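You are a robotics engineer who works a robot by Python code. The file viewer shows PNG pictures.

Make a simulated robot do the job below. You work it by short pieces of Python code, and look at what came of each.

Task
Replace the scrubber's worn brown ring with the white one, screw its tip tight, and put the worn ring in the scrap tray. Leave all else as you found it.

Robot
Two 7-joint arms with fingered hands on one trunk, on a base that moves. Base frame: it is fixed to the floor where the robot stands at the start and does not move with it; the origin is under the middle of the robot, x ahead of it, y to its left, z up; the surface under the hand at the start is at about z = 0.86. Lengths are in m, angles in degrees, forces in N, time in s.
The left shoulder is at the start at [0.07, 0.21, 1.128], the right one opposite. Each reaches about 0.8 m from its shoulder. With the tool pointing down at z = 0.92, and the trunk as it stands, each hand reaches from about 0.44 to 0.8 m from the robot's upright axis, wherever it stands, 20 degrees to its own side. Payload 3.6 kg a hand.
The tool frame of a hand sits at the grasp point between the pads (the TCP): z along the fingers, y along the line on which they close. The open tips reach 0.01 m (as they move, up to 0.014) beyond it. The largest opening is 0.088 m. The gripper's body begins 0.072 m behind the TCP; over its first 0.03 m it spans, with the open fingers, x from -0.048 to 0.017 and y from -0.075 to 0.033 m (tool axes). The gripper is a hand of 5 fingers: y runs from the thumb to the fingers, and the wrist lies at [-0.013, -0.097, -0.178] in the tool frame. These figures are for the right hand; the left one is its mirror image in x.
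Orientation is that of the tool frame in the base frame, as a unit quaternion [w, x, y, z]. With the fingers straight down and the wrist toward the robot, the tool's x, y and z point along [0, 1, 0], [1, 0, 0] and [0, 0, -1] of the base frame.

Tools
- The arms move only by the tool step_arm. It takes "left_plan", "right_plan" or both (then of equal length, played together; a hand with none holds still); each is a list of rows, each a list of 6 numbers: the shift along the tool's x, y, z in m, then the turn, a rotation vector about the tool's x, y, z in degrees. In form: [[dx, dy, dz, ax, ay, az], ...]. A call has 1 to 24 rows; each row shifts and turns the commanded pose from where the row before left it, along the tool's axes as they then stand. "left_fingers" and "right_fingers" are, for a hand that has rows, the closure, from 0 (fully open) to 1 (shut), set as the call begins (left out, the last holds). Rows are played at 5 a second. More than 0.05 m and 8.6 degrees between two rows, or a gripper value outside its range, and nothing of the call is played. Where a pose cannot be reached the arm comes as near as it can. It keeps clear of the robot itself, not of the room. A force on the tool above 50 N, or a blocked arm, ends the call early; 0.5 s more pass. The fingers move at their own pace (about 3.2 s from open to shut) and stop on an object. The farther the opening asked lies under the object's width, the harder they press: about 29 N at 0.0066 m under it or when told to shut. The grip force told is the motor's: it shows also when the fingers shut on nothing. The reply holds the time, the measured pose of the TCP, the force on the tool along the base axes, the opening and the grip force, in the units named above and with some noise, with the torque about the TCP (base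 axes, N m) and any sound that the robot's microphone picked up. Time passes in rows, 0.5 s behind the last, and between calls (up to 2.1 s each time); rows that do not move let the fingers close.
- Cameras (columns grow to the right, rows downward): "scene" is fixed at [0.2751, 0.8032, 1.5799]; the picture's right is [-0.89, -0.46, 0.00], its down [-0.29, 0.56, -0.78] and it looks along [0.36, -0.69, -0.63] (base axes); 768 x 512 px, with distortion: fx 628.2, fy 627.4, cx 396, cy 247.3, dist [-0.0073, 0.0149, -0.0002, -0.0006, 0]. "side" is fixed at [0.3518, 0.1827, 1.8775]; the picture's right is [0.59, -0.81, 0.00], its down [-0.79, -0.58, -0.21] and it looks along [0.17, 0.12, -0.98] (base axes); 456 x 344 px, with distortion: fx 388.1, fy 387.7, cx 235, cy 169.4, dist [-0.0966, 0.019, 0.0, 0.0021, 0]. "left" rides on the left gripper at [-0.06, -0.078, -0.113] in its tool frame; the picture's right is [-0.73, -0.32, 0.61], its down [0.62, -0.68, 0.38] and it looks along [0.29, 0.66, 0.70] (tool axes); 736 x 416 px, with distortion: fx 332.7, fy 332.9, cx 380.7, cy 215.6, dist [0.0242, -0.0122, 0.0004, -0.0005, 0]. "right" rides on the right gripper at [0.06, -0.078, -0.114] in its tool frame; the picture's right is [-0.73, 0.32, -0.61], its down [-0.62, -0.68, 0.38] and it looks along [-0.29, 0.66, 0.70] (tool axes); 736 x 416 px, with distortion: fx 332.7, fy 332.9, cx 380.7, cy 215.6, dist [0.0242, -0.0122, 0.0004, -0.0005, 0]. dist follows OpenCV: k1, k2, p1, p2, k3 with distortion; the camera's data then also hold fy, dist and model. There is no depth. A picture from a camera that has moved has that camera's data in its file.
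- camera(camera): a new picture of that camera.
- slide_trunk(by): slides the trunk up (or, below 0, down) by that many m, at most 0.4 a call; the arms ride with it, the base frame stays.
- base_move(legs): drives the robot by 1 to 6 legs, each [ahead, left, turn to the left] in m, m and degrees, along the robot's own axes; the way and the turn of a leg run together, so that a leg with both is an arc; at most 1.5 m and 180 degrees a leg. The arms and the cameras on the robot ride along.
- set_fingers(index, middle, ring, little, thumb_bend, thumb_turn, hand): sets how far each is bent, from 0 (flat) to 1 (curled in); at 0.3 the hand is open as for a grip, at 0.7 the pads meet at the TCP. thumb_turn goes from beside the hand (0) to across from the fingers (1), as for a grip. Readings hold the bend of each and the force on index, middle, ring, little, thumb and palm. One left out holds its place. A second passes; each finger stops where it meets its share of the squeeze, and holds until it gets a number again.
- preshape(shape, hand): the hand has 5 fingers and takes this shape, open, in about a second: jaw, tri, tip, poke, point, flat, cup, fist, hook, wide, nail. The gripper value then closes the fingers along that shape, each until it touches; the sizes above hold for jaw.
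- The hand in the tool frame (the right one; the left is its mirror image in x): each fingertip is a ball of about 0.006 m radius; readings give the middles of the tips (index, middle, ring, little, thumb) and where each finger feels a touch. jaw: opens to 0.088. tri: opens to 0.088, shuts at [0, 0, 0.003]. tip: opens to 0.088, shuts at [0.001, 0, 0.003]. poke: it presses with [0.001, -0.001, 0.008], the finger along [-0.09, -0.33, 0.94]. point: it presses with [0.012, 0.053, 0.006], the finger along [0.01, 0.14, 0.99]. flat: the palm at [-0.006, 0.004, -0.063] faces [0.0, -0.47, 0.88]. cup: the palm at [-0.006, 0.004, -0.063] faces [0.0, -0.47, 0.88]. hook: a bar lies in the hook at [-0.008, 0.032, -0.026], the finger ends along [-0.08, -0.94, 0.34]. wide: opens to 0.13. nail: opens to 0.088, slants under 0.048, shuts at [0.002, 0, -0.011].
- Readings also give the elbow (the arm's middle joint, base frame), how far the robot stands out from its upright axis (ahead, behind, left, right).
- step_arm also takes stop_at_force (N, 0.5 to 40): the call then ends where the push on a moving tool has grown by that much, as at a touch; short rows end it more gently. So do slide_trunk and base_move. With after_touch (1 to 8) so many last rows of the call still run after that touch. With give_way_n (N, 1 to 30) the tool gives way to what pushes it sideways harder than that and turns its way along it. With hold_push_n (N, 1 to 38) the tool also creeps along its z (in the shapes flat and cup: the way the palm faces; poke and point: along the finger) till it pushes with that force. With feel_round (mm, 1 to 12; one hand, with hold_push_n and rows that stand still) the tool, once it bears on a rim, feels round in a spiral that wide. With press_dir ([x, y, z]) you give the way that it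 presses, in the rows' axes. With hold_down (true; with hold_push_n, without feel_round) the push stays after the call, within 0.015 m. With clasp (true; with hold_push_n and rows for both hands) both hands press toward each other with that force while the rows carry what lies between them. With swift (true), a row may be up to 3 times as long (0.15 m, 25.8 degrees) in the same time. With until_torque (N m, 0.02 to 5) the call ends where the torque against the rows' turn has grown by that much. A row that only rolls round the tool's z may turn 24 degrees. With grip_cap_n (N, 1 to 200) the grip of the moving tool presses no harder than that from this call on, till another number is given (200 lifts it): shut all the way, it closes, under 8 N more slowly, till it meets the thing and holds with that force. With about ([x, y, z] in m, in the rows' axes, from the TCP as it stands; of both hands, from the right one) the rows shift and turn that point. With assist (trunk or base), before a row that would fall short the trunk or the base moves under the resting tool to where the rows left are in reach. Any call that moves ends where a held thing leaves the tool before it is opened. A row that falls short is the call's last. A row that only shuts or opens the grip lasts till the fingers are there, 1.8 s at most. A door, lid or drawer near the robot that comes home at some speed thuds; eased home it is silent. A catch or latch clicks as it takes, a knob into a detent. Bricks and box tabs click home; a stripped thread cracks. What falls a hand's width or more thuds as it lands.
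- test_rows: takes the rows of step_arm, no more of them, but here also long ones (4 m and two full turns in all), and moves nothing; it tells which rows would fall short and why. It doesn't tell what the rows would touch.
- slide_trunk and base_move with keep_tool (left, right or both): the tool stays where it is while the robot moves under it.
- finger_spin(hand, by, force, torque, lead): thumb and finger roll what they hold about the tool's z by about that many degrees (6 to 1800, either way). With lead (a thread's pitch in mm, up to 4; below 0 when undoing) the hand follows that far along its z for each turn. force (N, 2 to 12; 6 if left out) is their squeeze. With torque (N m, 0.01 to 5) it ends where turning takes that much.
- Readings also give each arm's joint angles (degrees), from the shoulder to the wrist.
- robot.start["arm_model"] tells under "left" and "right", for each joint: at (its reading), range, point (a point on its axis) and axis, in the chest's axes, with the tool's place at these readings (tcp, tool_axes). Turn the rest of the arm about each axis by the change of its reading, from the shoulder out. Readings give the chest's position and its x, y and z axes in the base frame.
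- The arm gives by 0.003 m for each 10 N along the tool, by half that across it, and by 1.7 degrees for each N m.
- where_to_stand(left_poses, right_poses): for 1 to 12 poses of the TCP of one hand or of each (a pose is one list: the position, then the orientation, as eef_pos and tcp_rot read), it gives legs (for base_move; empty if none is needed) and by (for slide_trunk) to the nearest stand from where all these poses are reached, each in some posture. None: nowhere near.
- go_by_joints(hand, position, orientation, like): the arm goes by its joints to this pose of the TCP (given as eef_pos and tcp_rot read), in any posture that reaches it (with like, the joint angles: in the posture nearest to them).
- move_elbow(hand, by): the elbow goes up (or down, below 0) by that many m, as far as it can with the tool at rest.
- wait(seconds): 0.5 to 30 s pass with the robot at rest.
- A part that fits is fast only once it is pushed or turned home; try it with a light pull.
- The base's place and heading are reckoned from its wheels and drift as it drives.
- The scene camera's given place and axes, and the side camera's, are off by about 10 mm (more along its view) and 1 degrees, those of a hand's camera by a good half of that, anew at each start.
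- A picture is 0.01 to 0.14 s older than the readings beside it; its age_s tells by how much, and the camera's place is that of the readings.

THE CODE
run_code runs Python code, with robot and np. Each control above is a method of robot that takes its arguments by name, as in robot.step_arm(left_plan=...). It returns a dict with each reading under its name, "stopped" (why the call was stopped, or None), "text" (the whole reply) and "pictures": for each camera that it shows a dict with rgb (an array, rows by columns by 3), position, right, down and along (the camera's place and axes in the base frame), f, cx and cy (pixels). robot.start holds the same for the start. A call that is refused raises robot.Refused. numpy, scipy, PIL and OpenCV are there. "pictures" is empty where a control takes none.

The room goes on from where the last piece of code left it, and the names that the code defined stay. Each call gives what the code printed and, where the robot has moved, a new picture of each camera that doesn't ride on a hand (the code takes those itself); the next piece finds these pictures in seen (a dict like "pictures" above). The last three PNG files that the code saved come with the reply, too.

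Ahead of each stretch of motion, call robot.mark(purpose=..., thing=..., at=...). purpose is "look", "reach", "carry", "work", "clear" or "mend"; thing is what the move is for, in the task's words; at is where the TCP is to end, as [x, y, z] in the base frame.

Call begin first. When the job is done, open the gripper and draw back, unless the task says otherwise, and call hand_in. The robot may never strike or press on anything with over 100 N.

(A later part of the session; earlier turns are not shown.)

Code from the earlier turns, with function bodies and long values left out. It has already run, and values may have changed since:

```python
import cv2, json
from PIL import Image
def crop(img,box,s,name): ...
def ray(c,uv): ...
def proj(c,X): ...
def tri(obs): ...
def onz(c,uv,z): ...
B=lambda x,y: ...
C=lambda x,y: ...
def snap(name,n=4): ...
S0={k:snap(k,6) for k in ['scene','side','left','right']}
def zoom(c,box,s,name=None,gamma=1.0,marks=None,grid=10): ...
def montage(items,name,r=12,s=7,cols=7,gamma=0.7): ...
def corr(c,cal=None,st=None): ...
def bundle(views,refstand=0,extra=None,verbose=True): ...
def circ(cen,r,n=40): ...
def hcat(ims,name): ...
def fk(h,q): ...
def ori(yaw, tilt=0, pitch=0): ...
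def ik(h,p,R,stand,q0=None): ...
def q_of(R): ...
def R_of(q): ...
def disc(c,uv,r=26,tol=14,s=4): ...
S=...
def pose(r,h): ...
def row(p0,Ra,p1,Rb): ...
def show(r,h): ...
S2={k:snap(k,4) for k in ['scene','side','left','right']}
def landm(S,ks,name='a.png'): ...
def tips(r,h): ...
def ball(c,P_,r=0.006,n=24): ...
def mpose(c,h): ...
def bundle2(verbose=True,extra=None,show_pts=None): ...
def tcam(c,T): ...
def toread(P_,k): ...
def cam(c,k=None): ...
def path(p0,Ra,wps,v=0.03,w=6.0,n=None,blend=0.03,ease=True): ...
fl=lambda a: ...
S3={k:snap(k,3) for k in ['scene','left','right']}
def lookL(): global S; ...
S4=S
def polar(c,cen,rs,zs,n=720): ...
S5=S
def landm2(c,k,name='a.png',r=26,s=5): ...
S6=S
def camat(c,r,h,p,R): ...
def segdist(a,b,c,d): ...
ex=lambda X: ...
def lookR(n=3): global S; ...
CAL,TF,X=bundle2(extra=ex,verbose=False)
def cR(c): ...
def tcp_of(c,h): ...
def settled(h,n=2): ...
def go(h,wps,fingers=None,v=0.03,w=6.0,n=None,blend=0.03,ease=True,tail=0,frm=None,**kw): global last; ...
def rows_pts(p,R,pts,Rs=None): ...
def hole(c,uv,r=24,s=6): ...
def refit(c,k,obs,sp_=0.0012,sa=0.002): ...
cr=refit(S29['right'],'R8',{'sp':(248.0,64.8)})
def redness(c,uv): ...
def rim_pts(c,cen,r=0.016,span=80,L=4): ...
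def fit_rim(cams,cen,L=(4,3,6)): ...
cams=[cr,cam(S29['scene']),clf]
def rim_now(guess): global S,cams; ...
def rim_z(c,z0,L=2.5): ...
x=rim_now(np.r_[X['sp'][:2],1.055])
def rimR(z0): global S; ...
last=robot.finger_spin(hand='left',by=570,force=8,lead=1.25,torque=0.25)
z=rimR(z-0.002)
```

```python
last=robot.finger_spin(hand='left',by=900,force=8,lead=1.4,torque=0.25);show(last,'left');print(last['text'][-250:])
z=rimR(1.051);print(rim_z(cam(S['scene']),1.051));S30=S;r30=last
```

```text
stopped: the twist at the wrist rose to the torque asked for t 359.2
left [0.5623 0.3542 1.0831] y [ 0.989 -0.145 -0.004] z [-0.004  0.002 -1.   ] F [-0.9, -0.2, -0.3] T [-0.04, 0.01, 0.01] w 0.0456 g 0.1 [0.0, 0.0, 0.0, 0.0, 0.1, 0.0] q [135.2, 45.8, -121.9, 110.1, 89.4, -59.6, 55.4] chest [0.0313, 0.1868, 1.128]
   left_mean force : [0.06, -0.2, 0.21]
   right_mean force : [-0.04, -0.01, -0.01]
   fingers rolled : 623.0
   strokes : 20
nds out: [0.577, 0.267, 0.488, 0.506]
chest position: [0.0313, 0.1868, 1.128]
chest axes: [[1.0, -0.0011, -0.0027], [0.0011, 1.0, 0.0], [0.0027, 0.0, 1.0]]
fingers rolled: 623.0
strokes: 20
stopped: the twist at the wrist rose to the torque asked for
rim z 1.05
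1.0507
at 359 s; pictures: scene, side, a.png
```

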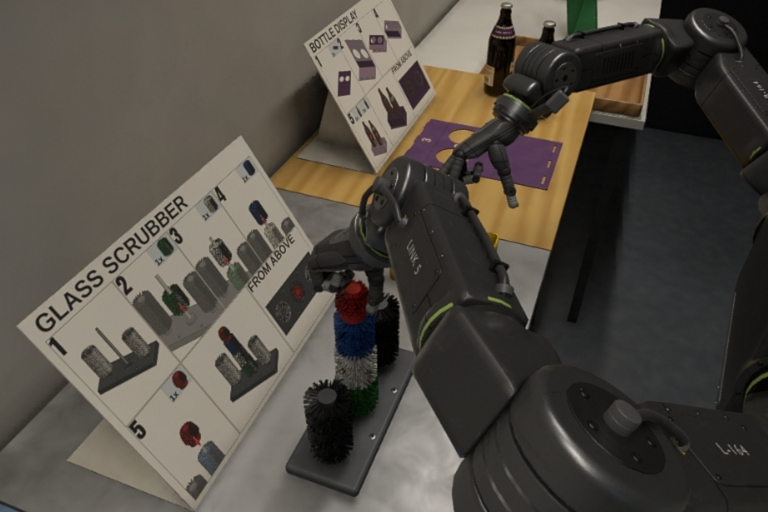

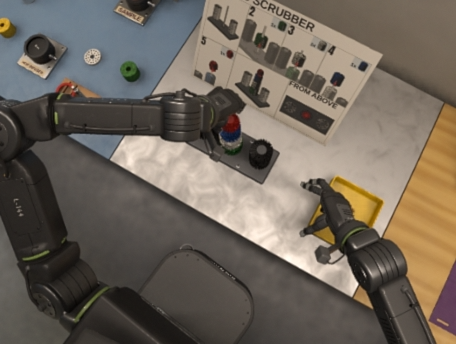

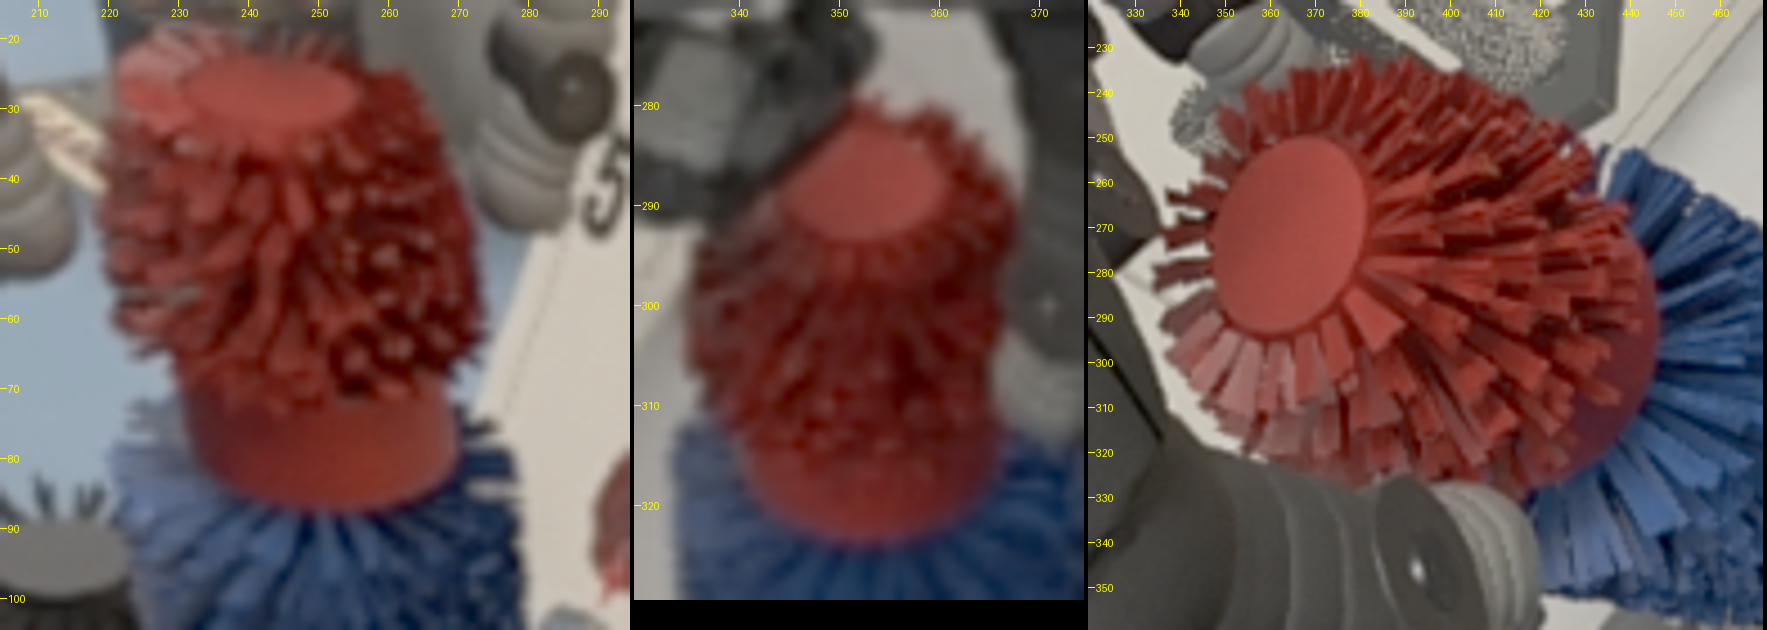

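```python
c30=cam(S30['left'],'L3');t30=onz(c30,(363.4,272.0),X['tip'][2])
c2=cam(S2['left'],'L2');c3=cam(S3['left'],'L3')
rs=np.linspace(0.008,0.021,60);zs=-0.002+0*rs
c4=cam(S4['left'],'L3');t4=onz(c4,(354.2,274.4),X['tip'][2]+0.0006)
c5=cam(S5['left'],'L5');t5=onz(c5,(356.2,274.2),X['tip'][2]+0.003)
c6=cam(S6['left'],'L5');t6=onz(c6,(355,271.4),X['tip'][2]+0.0103)
ims=[polar(c2,X['tip'],rs,zs),polar(c3,X['tip'],rs,zs),polar(c30,t30,rs,zs),polar(c4,t4,rs,zs),polar(c5,t5,rs,zs),polar(c6,t6,rs,zs)]
Image.fromarray((255*(np.vstack(ims)/255.)**0.6).astype(np.uint8)).resize((1440,1080)).save('a.png')
from scipy.ndimage import gaussian_filter
def feat(im):
    g=np.log(im[:,:,0].astype(float)+8);g=g-gaussian_filter(g,(6,14),mode='wrap');return g/np.sqrt(gaussian_filter(g*g,(8,25),mode='wrap')+1e-4)
ref=feat(ims[0])[14:34]
for nm,im,c,t in zip(['S3','now','180','800','off'],ims[1:],[c3,c30,c4,c5,c6],[X['tip'],t30,t4,t5,t6]):
    d=c['position']-t;a0=int(np.degrees(np.arctan2(d[1],d[0]))%360*2);idx=(a0+np.arange(-130,130))%720
    f=feat(im)[14:34][:,idx];sc_=np.array([np.corrcoef(f.ravel(),np.roll(ref,s,1)[:,idx].ravel())[0,1] for s in range(720)])
    pk=[i for i in range(720) if sc_[i]>=sc_[i-1] and sc_[i]>=sc_[(i+1)%720]];pk=sorted(pk,key=lambda i:-sc_[i])[:4]
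    print(nm,[(i/2,round(sc_[i],2)) for i in pk])
```

```text
S3 [(1.0, np.float64(0.68)), (309.0, np.float64(0.33)), (20.5, np.float64(0.33)), (327.0, np.float64(0.31))]
now [(41.5, np.float64(0.63)), (165.5, np.float64(0.37)), (61.0, np.float64(0.34)), (210.0, np.float64(0.3))]
180 [(342.5, np.float64(0.57)), (1.0, np.float64(0.54)), (290.5, np.float64(0.48)), (325.0, np.float64(0.43))]
800 [(79.0, np.float64(0.66)), (58.5, np.float64(0.38)), (26.0, np.float64(0.32)), (185.0, np.float64(0.26))]
off [(324.5, np.float64(0.46)), (109.0, np.float64(0.44)), (309.0, np.float64(0.39)), (339.5, np.float64(0.26))]
at 359 s; pictures: a.png
```

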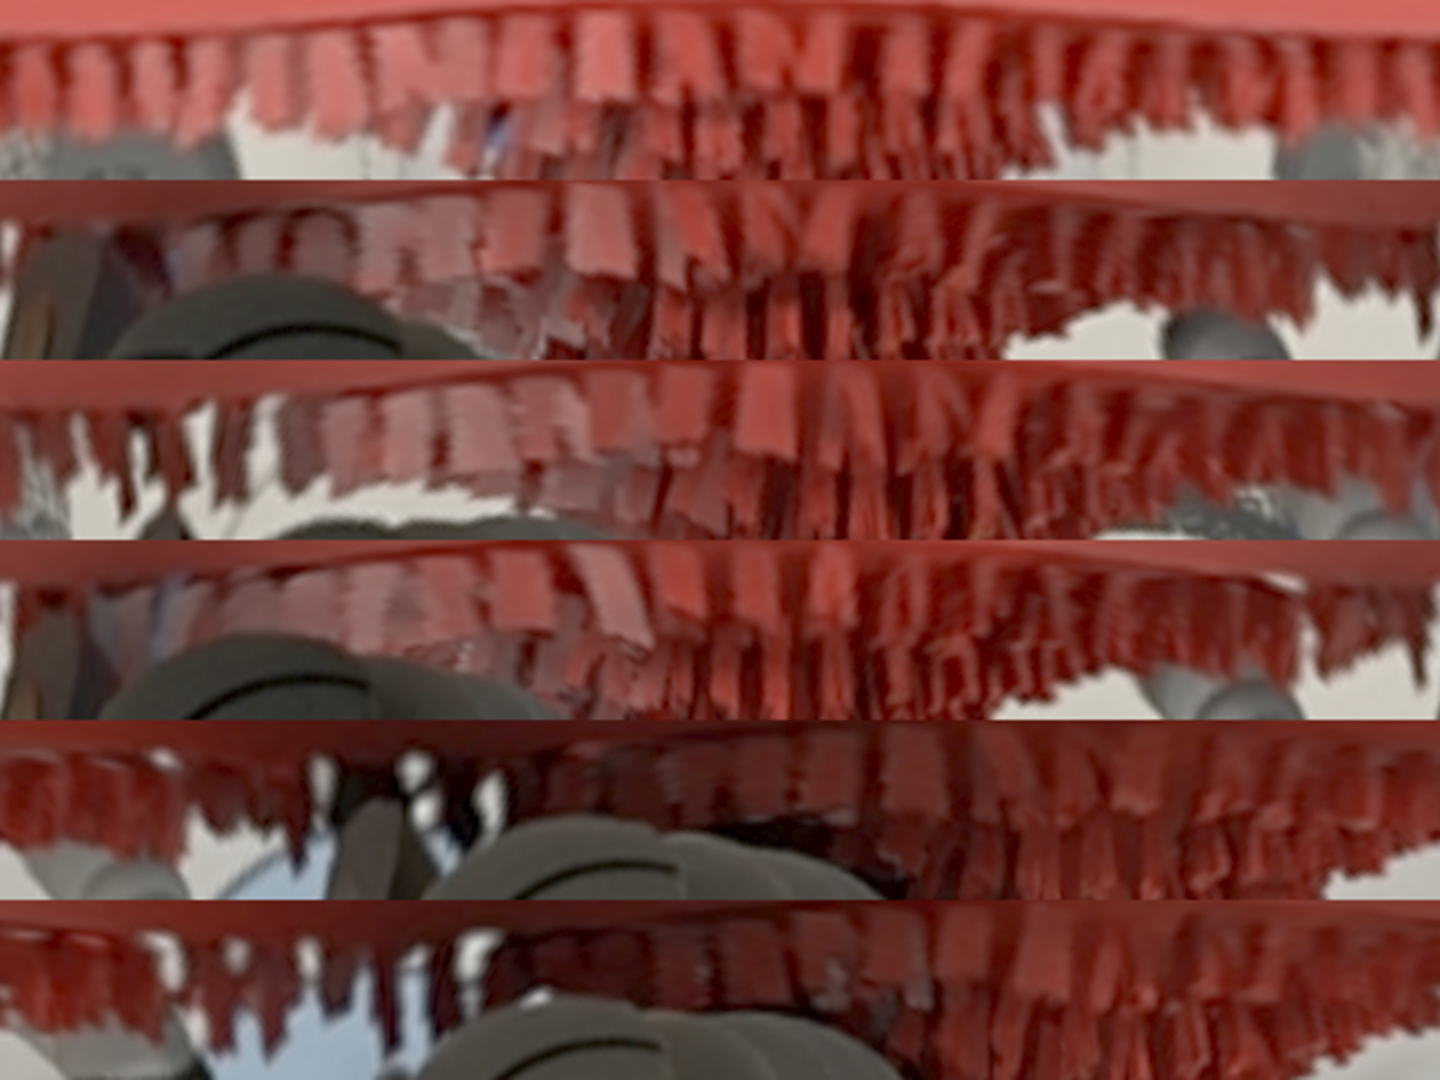

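```python
p,R=settled('left');print(p,t30,toread(t30,'L3'))
tt=toread(t30,'L3')
go('left',[([tt[0],tt[1],1.0795],R)],n=2,tail=4,ease=False,fingers=1.0,grip_cap_n=25,frm=(p,R))
S31=snap('left',3)
last=robot.step_arm(left_plan=[[0,0,0,0,0,2.5]]*22,until_torque=0.4);show(last,'left');print(last['left_fingertips'])
z=rimR(1.050);S32=S
hcat([zoom(S31,(320,220,470,360),5,None,0.6),zoom(S32['left'],(320,220,470,360),5,None,0.6)],'b.png')
hcat([zoom(s_['right'],(205,15,295,105),8,None,0.6) for s_ in (S30,S32)],'c.png')
```

```text
[0.5617546  0.35207912 1.08362769] [0.5619 0.3517 1.0931] [0.56153507 0.35101826 1.09254981]
stopped: None t 360.8
left [0.561  0.3525 1.0811] y [ 0.99  -0.141 -0.004] z [-0.004  0.002 -1.   ] F [-0.2, 1.3, 3.1] T [0.03, -0.02, 0.06] w 0.029 g 25.2 [25.3, 0.0, 0.0, 0.0, 24.6, 0.0] q [135.0, 45.8, -121.9, 110.4, 88.9, -59.4, 56.1] chest [0.0311, 0.187, 1.128]
   left_mean force : [1.03, 1.41, 2.87]
   left_touch : [[0.0003, 0.0196, 0.0029], None, None, None, [0.0002, -0.0203, 0.0024]]
   right_mean force : [0.14, 0.05, -0.07]
   left joints allow a turn about the tool's z of : [90.0, -80.0]
stopped: stopped in row 9 (left hand): the torque grew by the amount asked; the commanded pose is now the measured one t 364.1
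left [0.5623 0.3545 1.0808] y [ 0.913 -0.408 -0.001] z [ 0.001  0.003 -1.   ] F [0.0, 2.7, -0.1] T [-0.01, -0.03, 0.32] w 0.0286 g 25.1 [27.2, 0.0, 0.0, 0.1, 22.1, 0.1] q [130.8, 50.1, -117.5, 108.1, 95.6, -55.4, 33.7] chest [0.0313, 0.1868, 1.1279]
   left_touch : [[-0.0004, 0.0202, 0.0026], None, None, None, [-0.0013, -0.0202, 0.0029]]
   left joints allow a turn about the tool's z of : [80.0, -90.0]
   stopped in row 9 (left hand) : the torque grew by the amount asked; the commanded pose is now the measured one
[[0.0014, 0.0232, 0.0027], [0.007, -0.0025, -0.049], [0.0203, -0.0038, -0.0554], [0.0309, -0.005, -0.0596], [-0.0011, -0.0227, 0.0028]]
rim z 1.0498
at 364 s; pictures: scene, side, a.png, b.png, c.png
```

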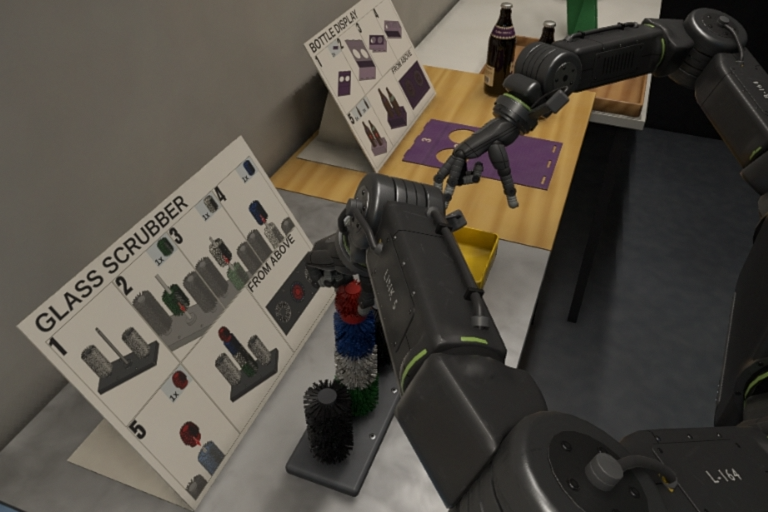

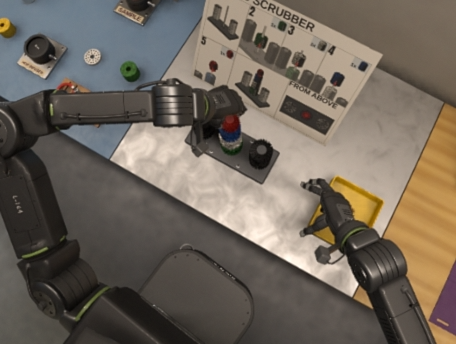

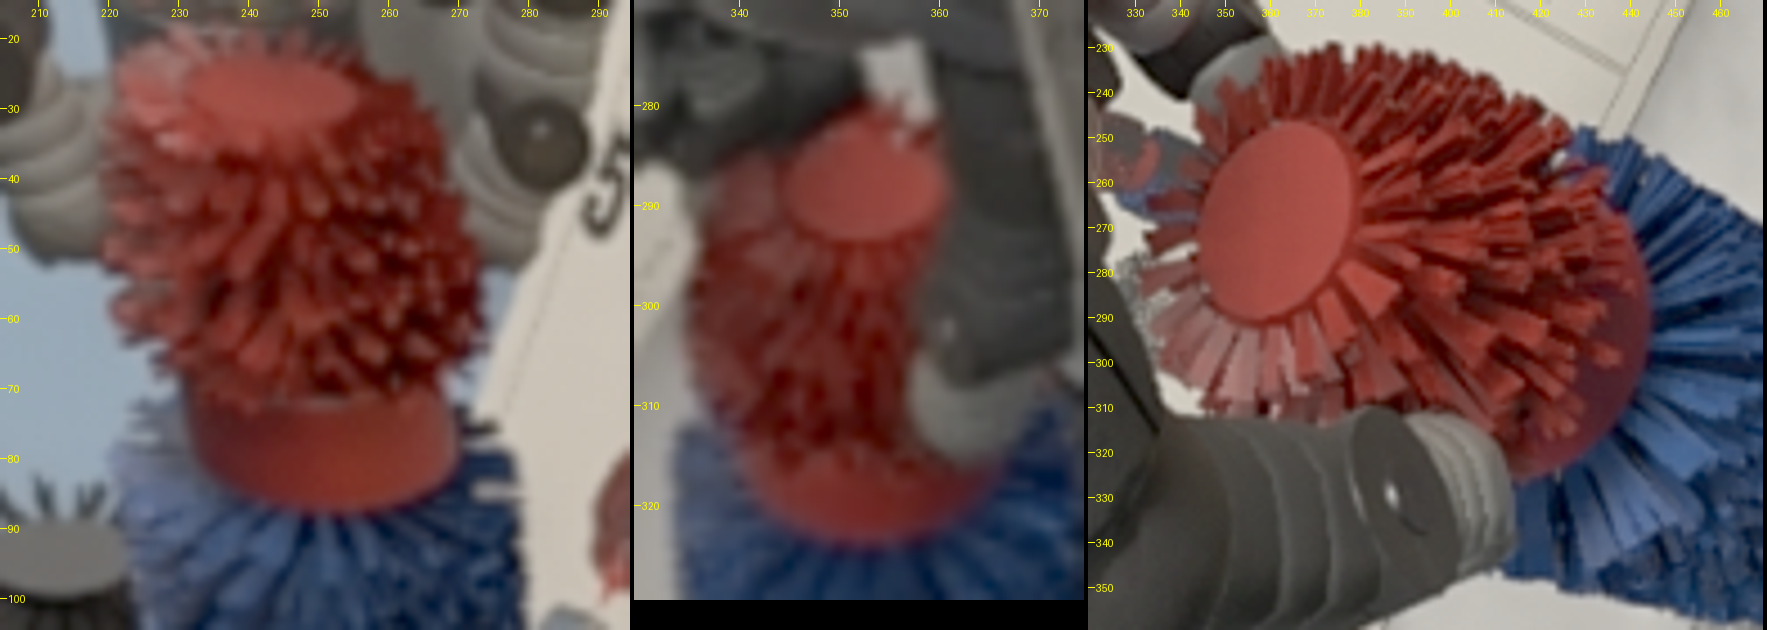

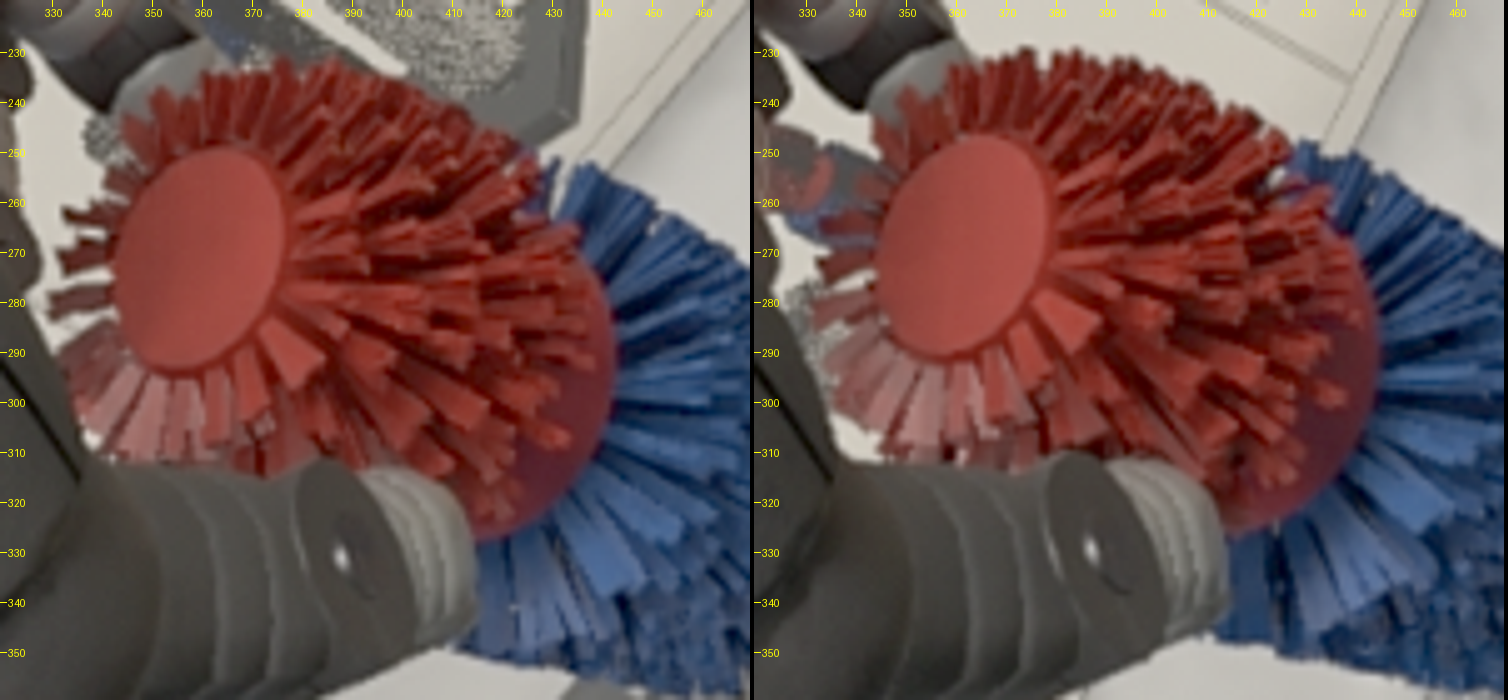

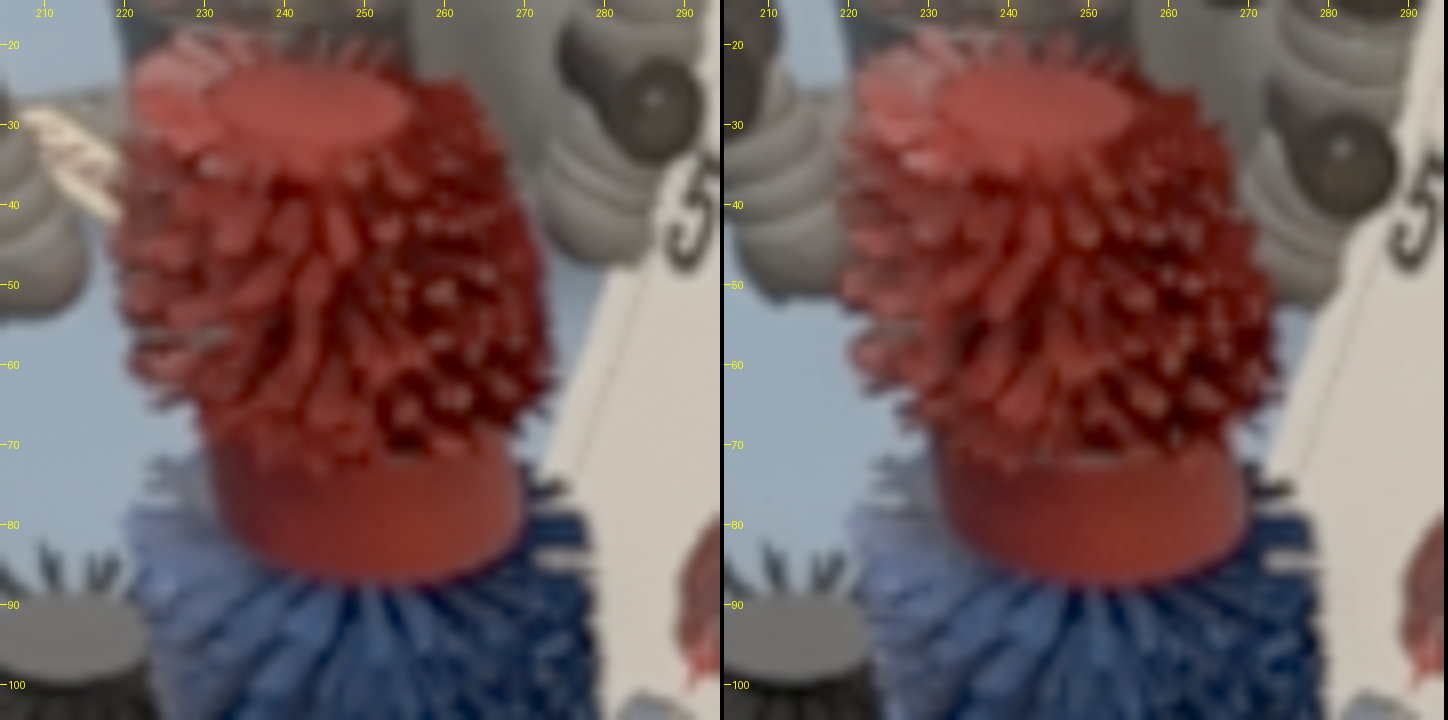

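```python
def tipang(c,k,uv):
    cc=cam(c,k);t=onz(cc,uv,X['tip'][2]);im=polar(cc,t,rs,zs)
    d=cc['position']-t;a0=int(np.degrees(np.arctan2(d[1],d[0]))%360*2);idx=(a0+np.arange(-130,130))%720
    f=feat(im)[14:34][:,idx];sc_=np.array([np.corrcoef(f.ravel(),np.roll(ref,s,1)[:,idx].ravel())[0,1] for s in range(720)])
    pk=[i for i in range(720) if sc_[i]>=sc_[i-1] and sc_[i]>=sc_[(i+1)%720]];pk=sorted(pk,key=lambda i:-sc_[i])[:3]
    return [(i/2,round(float(sc_[i]),2)) for i in pk]
print('gripped',tipang(S31,'L3',(359,271)),'twisted',tipang(S32['left'],'L3',(360.7,268.5)))
robot.mark(purpose='clear',thing="scrubber's tip",at=fl(pose(last,'left')[0]))
last=robot.step_arm(left_plan=[[0]*6],left_fingers=0.3);show(last,'left')
z=rimR(1.050);S33=S
d=disc(S33['left'],(361,269),r=34,tol=18);print(d,'released',tipang(S33['left'],'L3',d[0]))
hcat([zoom(s_['right'],(212,15,282,95),8,None,0.6) for s_ in (S30,S32,S33)],'c.png')
```

```text
gripped [(40.5, 0.5), (165.0, 0.28), (60.5, 0.28)] twisted [(32.5, 0.53), (52.5, 0.36), (157.5, 0.28)]
stopped: None t 365.8
left [0.5624 0.3543 1.0804] y [ 0.908 -0.419  0.001] z [ 0.002  0.001 -1.   ] F [-0.2, -0.2, 0.3] T [-0.01, 0.0, 0.01] w 0.0609 g 0.0 [0.1, 0.0, 0.0, 0.0, 0.0, 0.1] q [130.6, 50.1, -117.4, 107.9, 96.0, -55.2, 32.8] chest [0.0313, 0.1869, 1.128]
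   left_mean force : [0.21, 0.51, 0.16]
   right_mean force : [0.18, -0.08, -0.07]
   left joints allow a turn about the tool's z of : [80.0, -90.0]
rim z 1.0499
((np.float64(364.8), np.float64(268.79)), (21.5, 45.4)) released [(293.0, 0.38), (75.0, 0.32), (327.0, 0.31)]
at 366 s; pictures: scene, side, a.png, c.png
```

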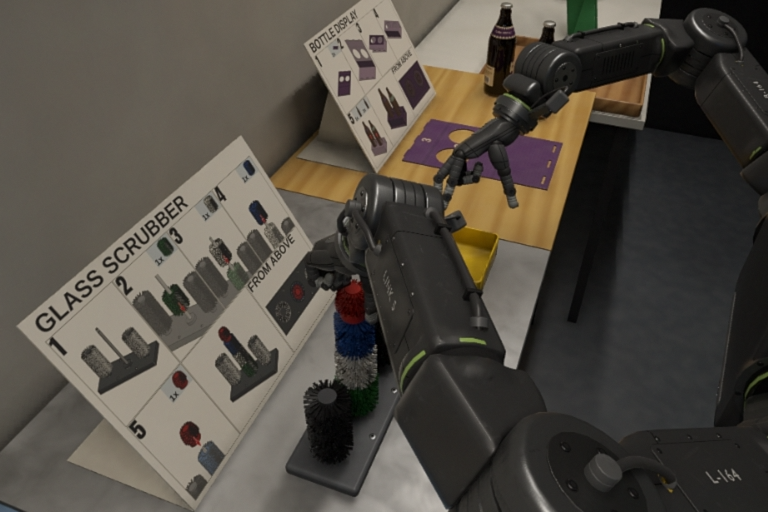

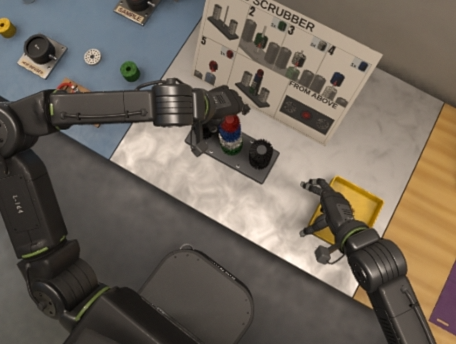

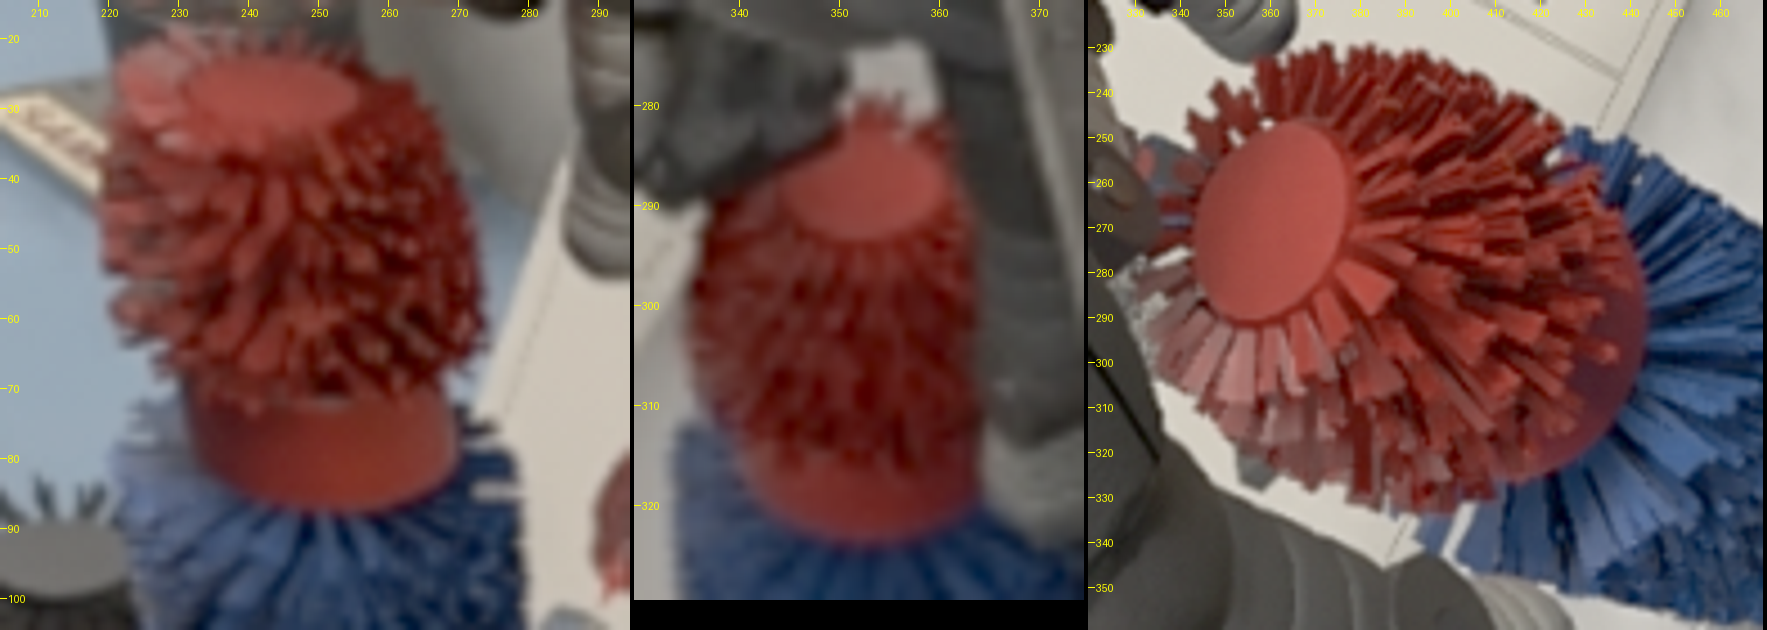

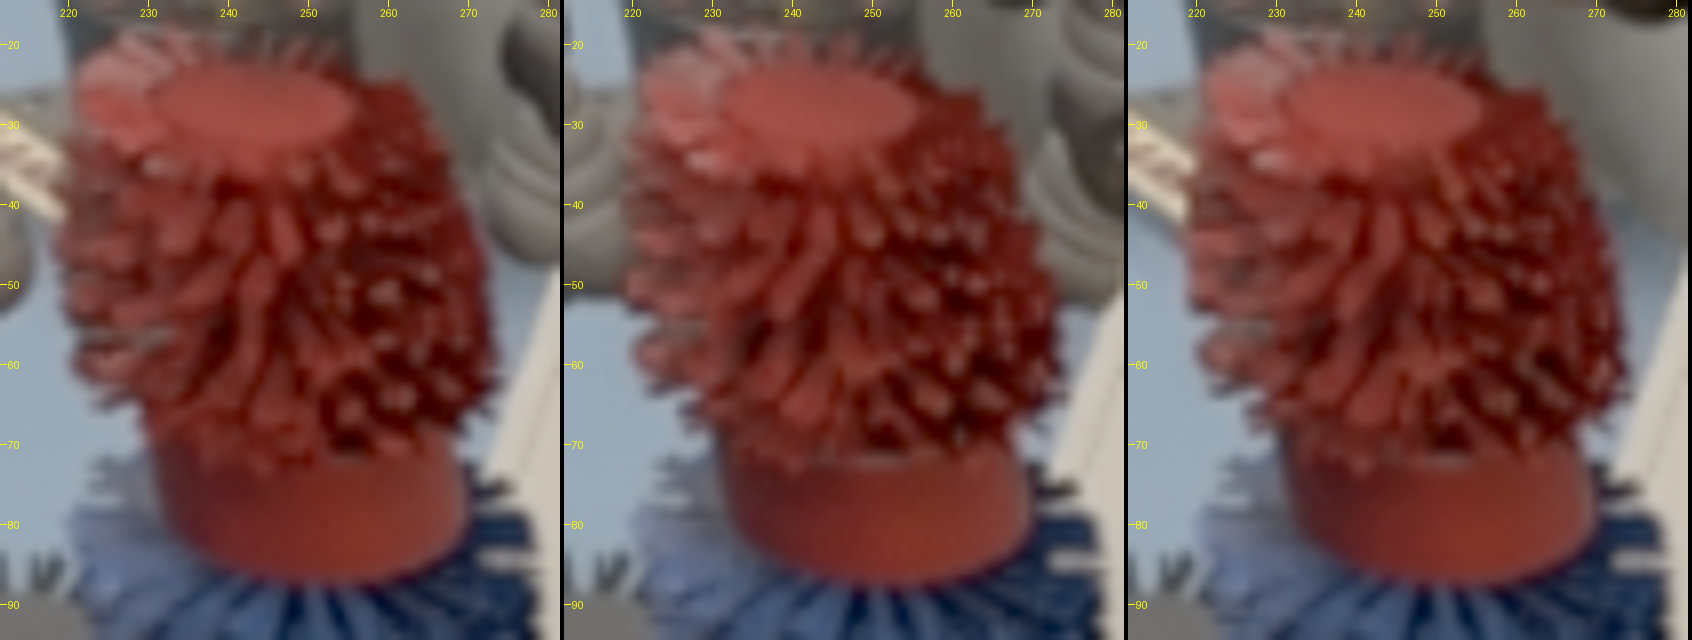

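```python
p,R=settled('left');pe=np.array([0.43,0.50,1.15])
robot.mark(purpose='clear',thing="scrubber's tip",at=fl(pe))
go('left',[(p+[0,0,0.07],R),(pe,ori(-30))],v=0.03,blend=0.035,frm=(p,R),fingers=0.0)
SF={k:snap(k,3) for k in ['scene','side','left','right']}
zoom(SF['left'],(0,0,736,416),2,'a.png',0.7,grid=0)
zoom(SF['right'],(0,0,736,416),2,'b.png',0.7,grid=0)
hcat([zoom(S0['side'],(0,0,456,290),2,None,grid=0),zoom(SF['side'],(0,0,456,290),2,None,grid=0)],'c.png')
```

```text
stopped: None t 369.0
left [0.4293 0.5014 1.1501] y [ 0.866 -0.5    0.004] z [ 0.001 -0.006 -1.   ] F [-0.4, 0.4, -0.2] T [-0.03, 0.01, 0.02] w 0.0866 g 0.1 [0.0, 0.0, 0.0, 0.1, 0.0, 0.0] q [161.8, 82.5, -125.7, 117.6, 110.2, -80.4, 7.9] chest [0.0306, 0.1876, 1.1264]
   left joints allow a turn about the tool's z of : [40.0, -10.0]
at 369 s; pictures: scene, side, a.png, b.png, c.png
```

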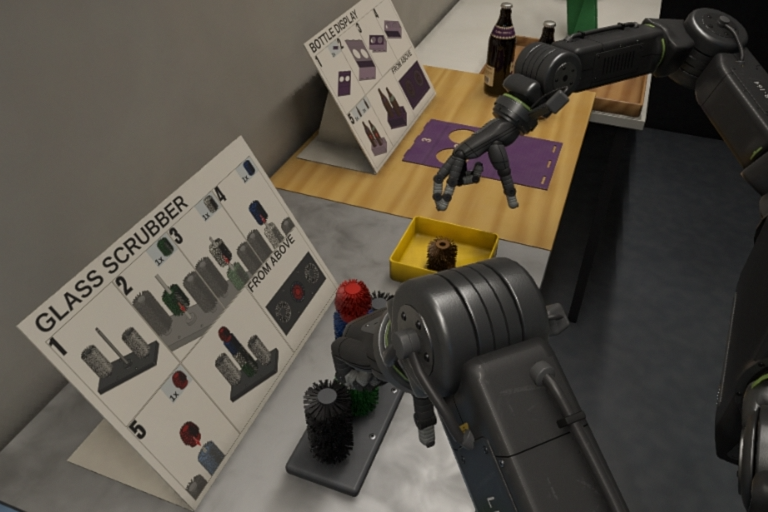

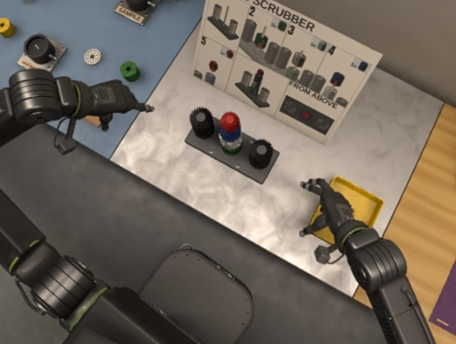

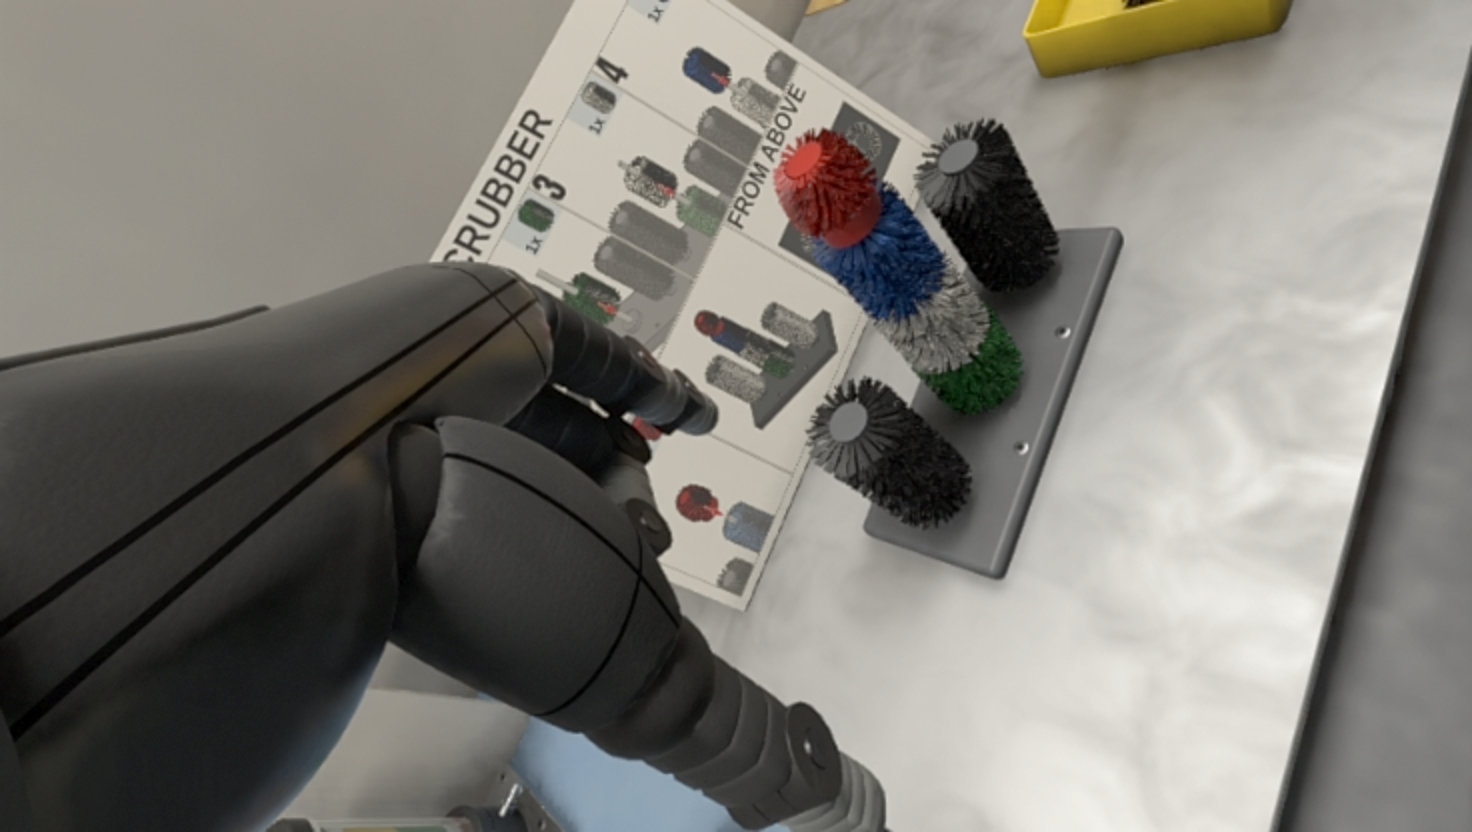

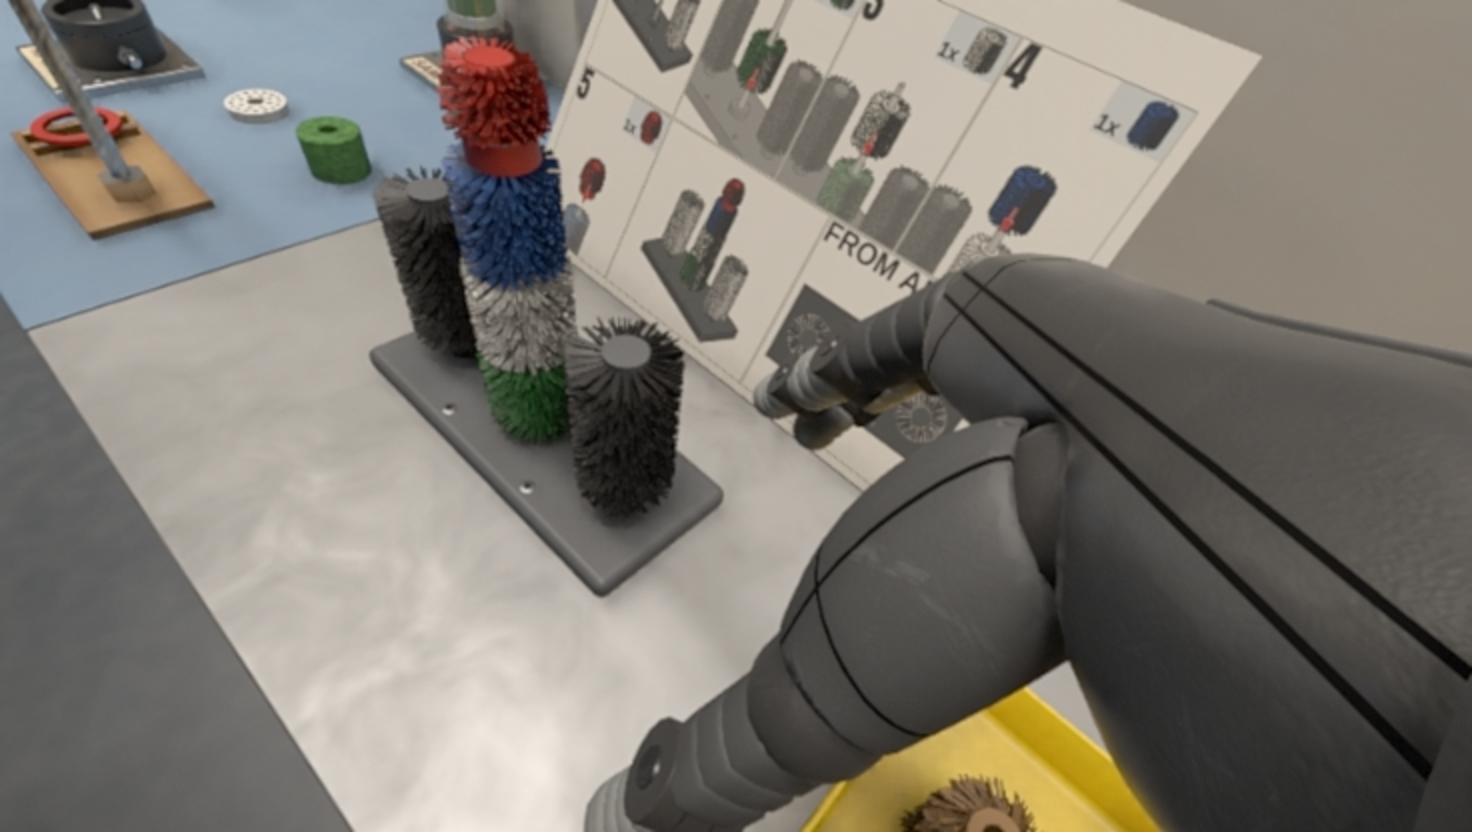

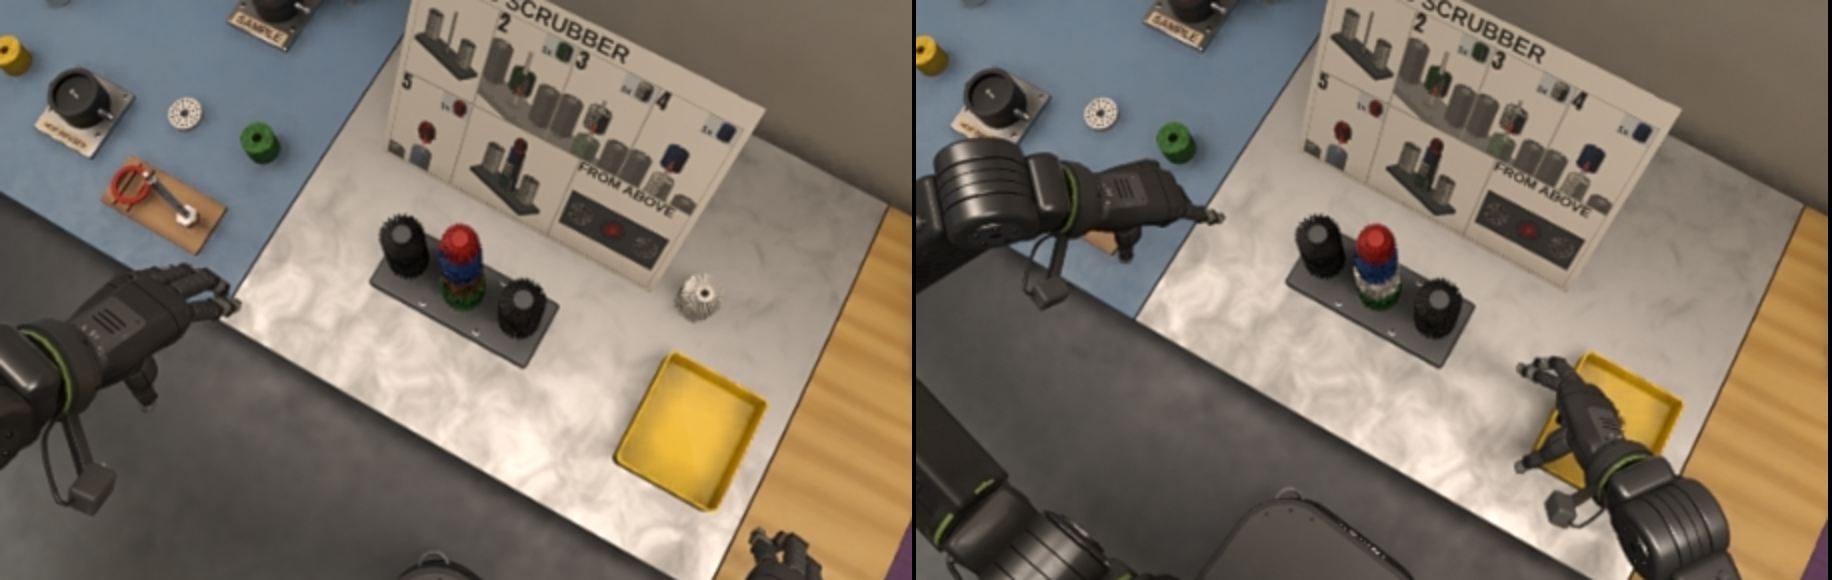

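Request:
hand_in()

```text
Handed in.
```

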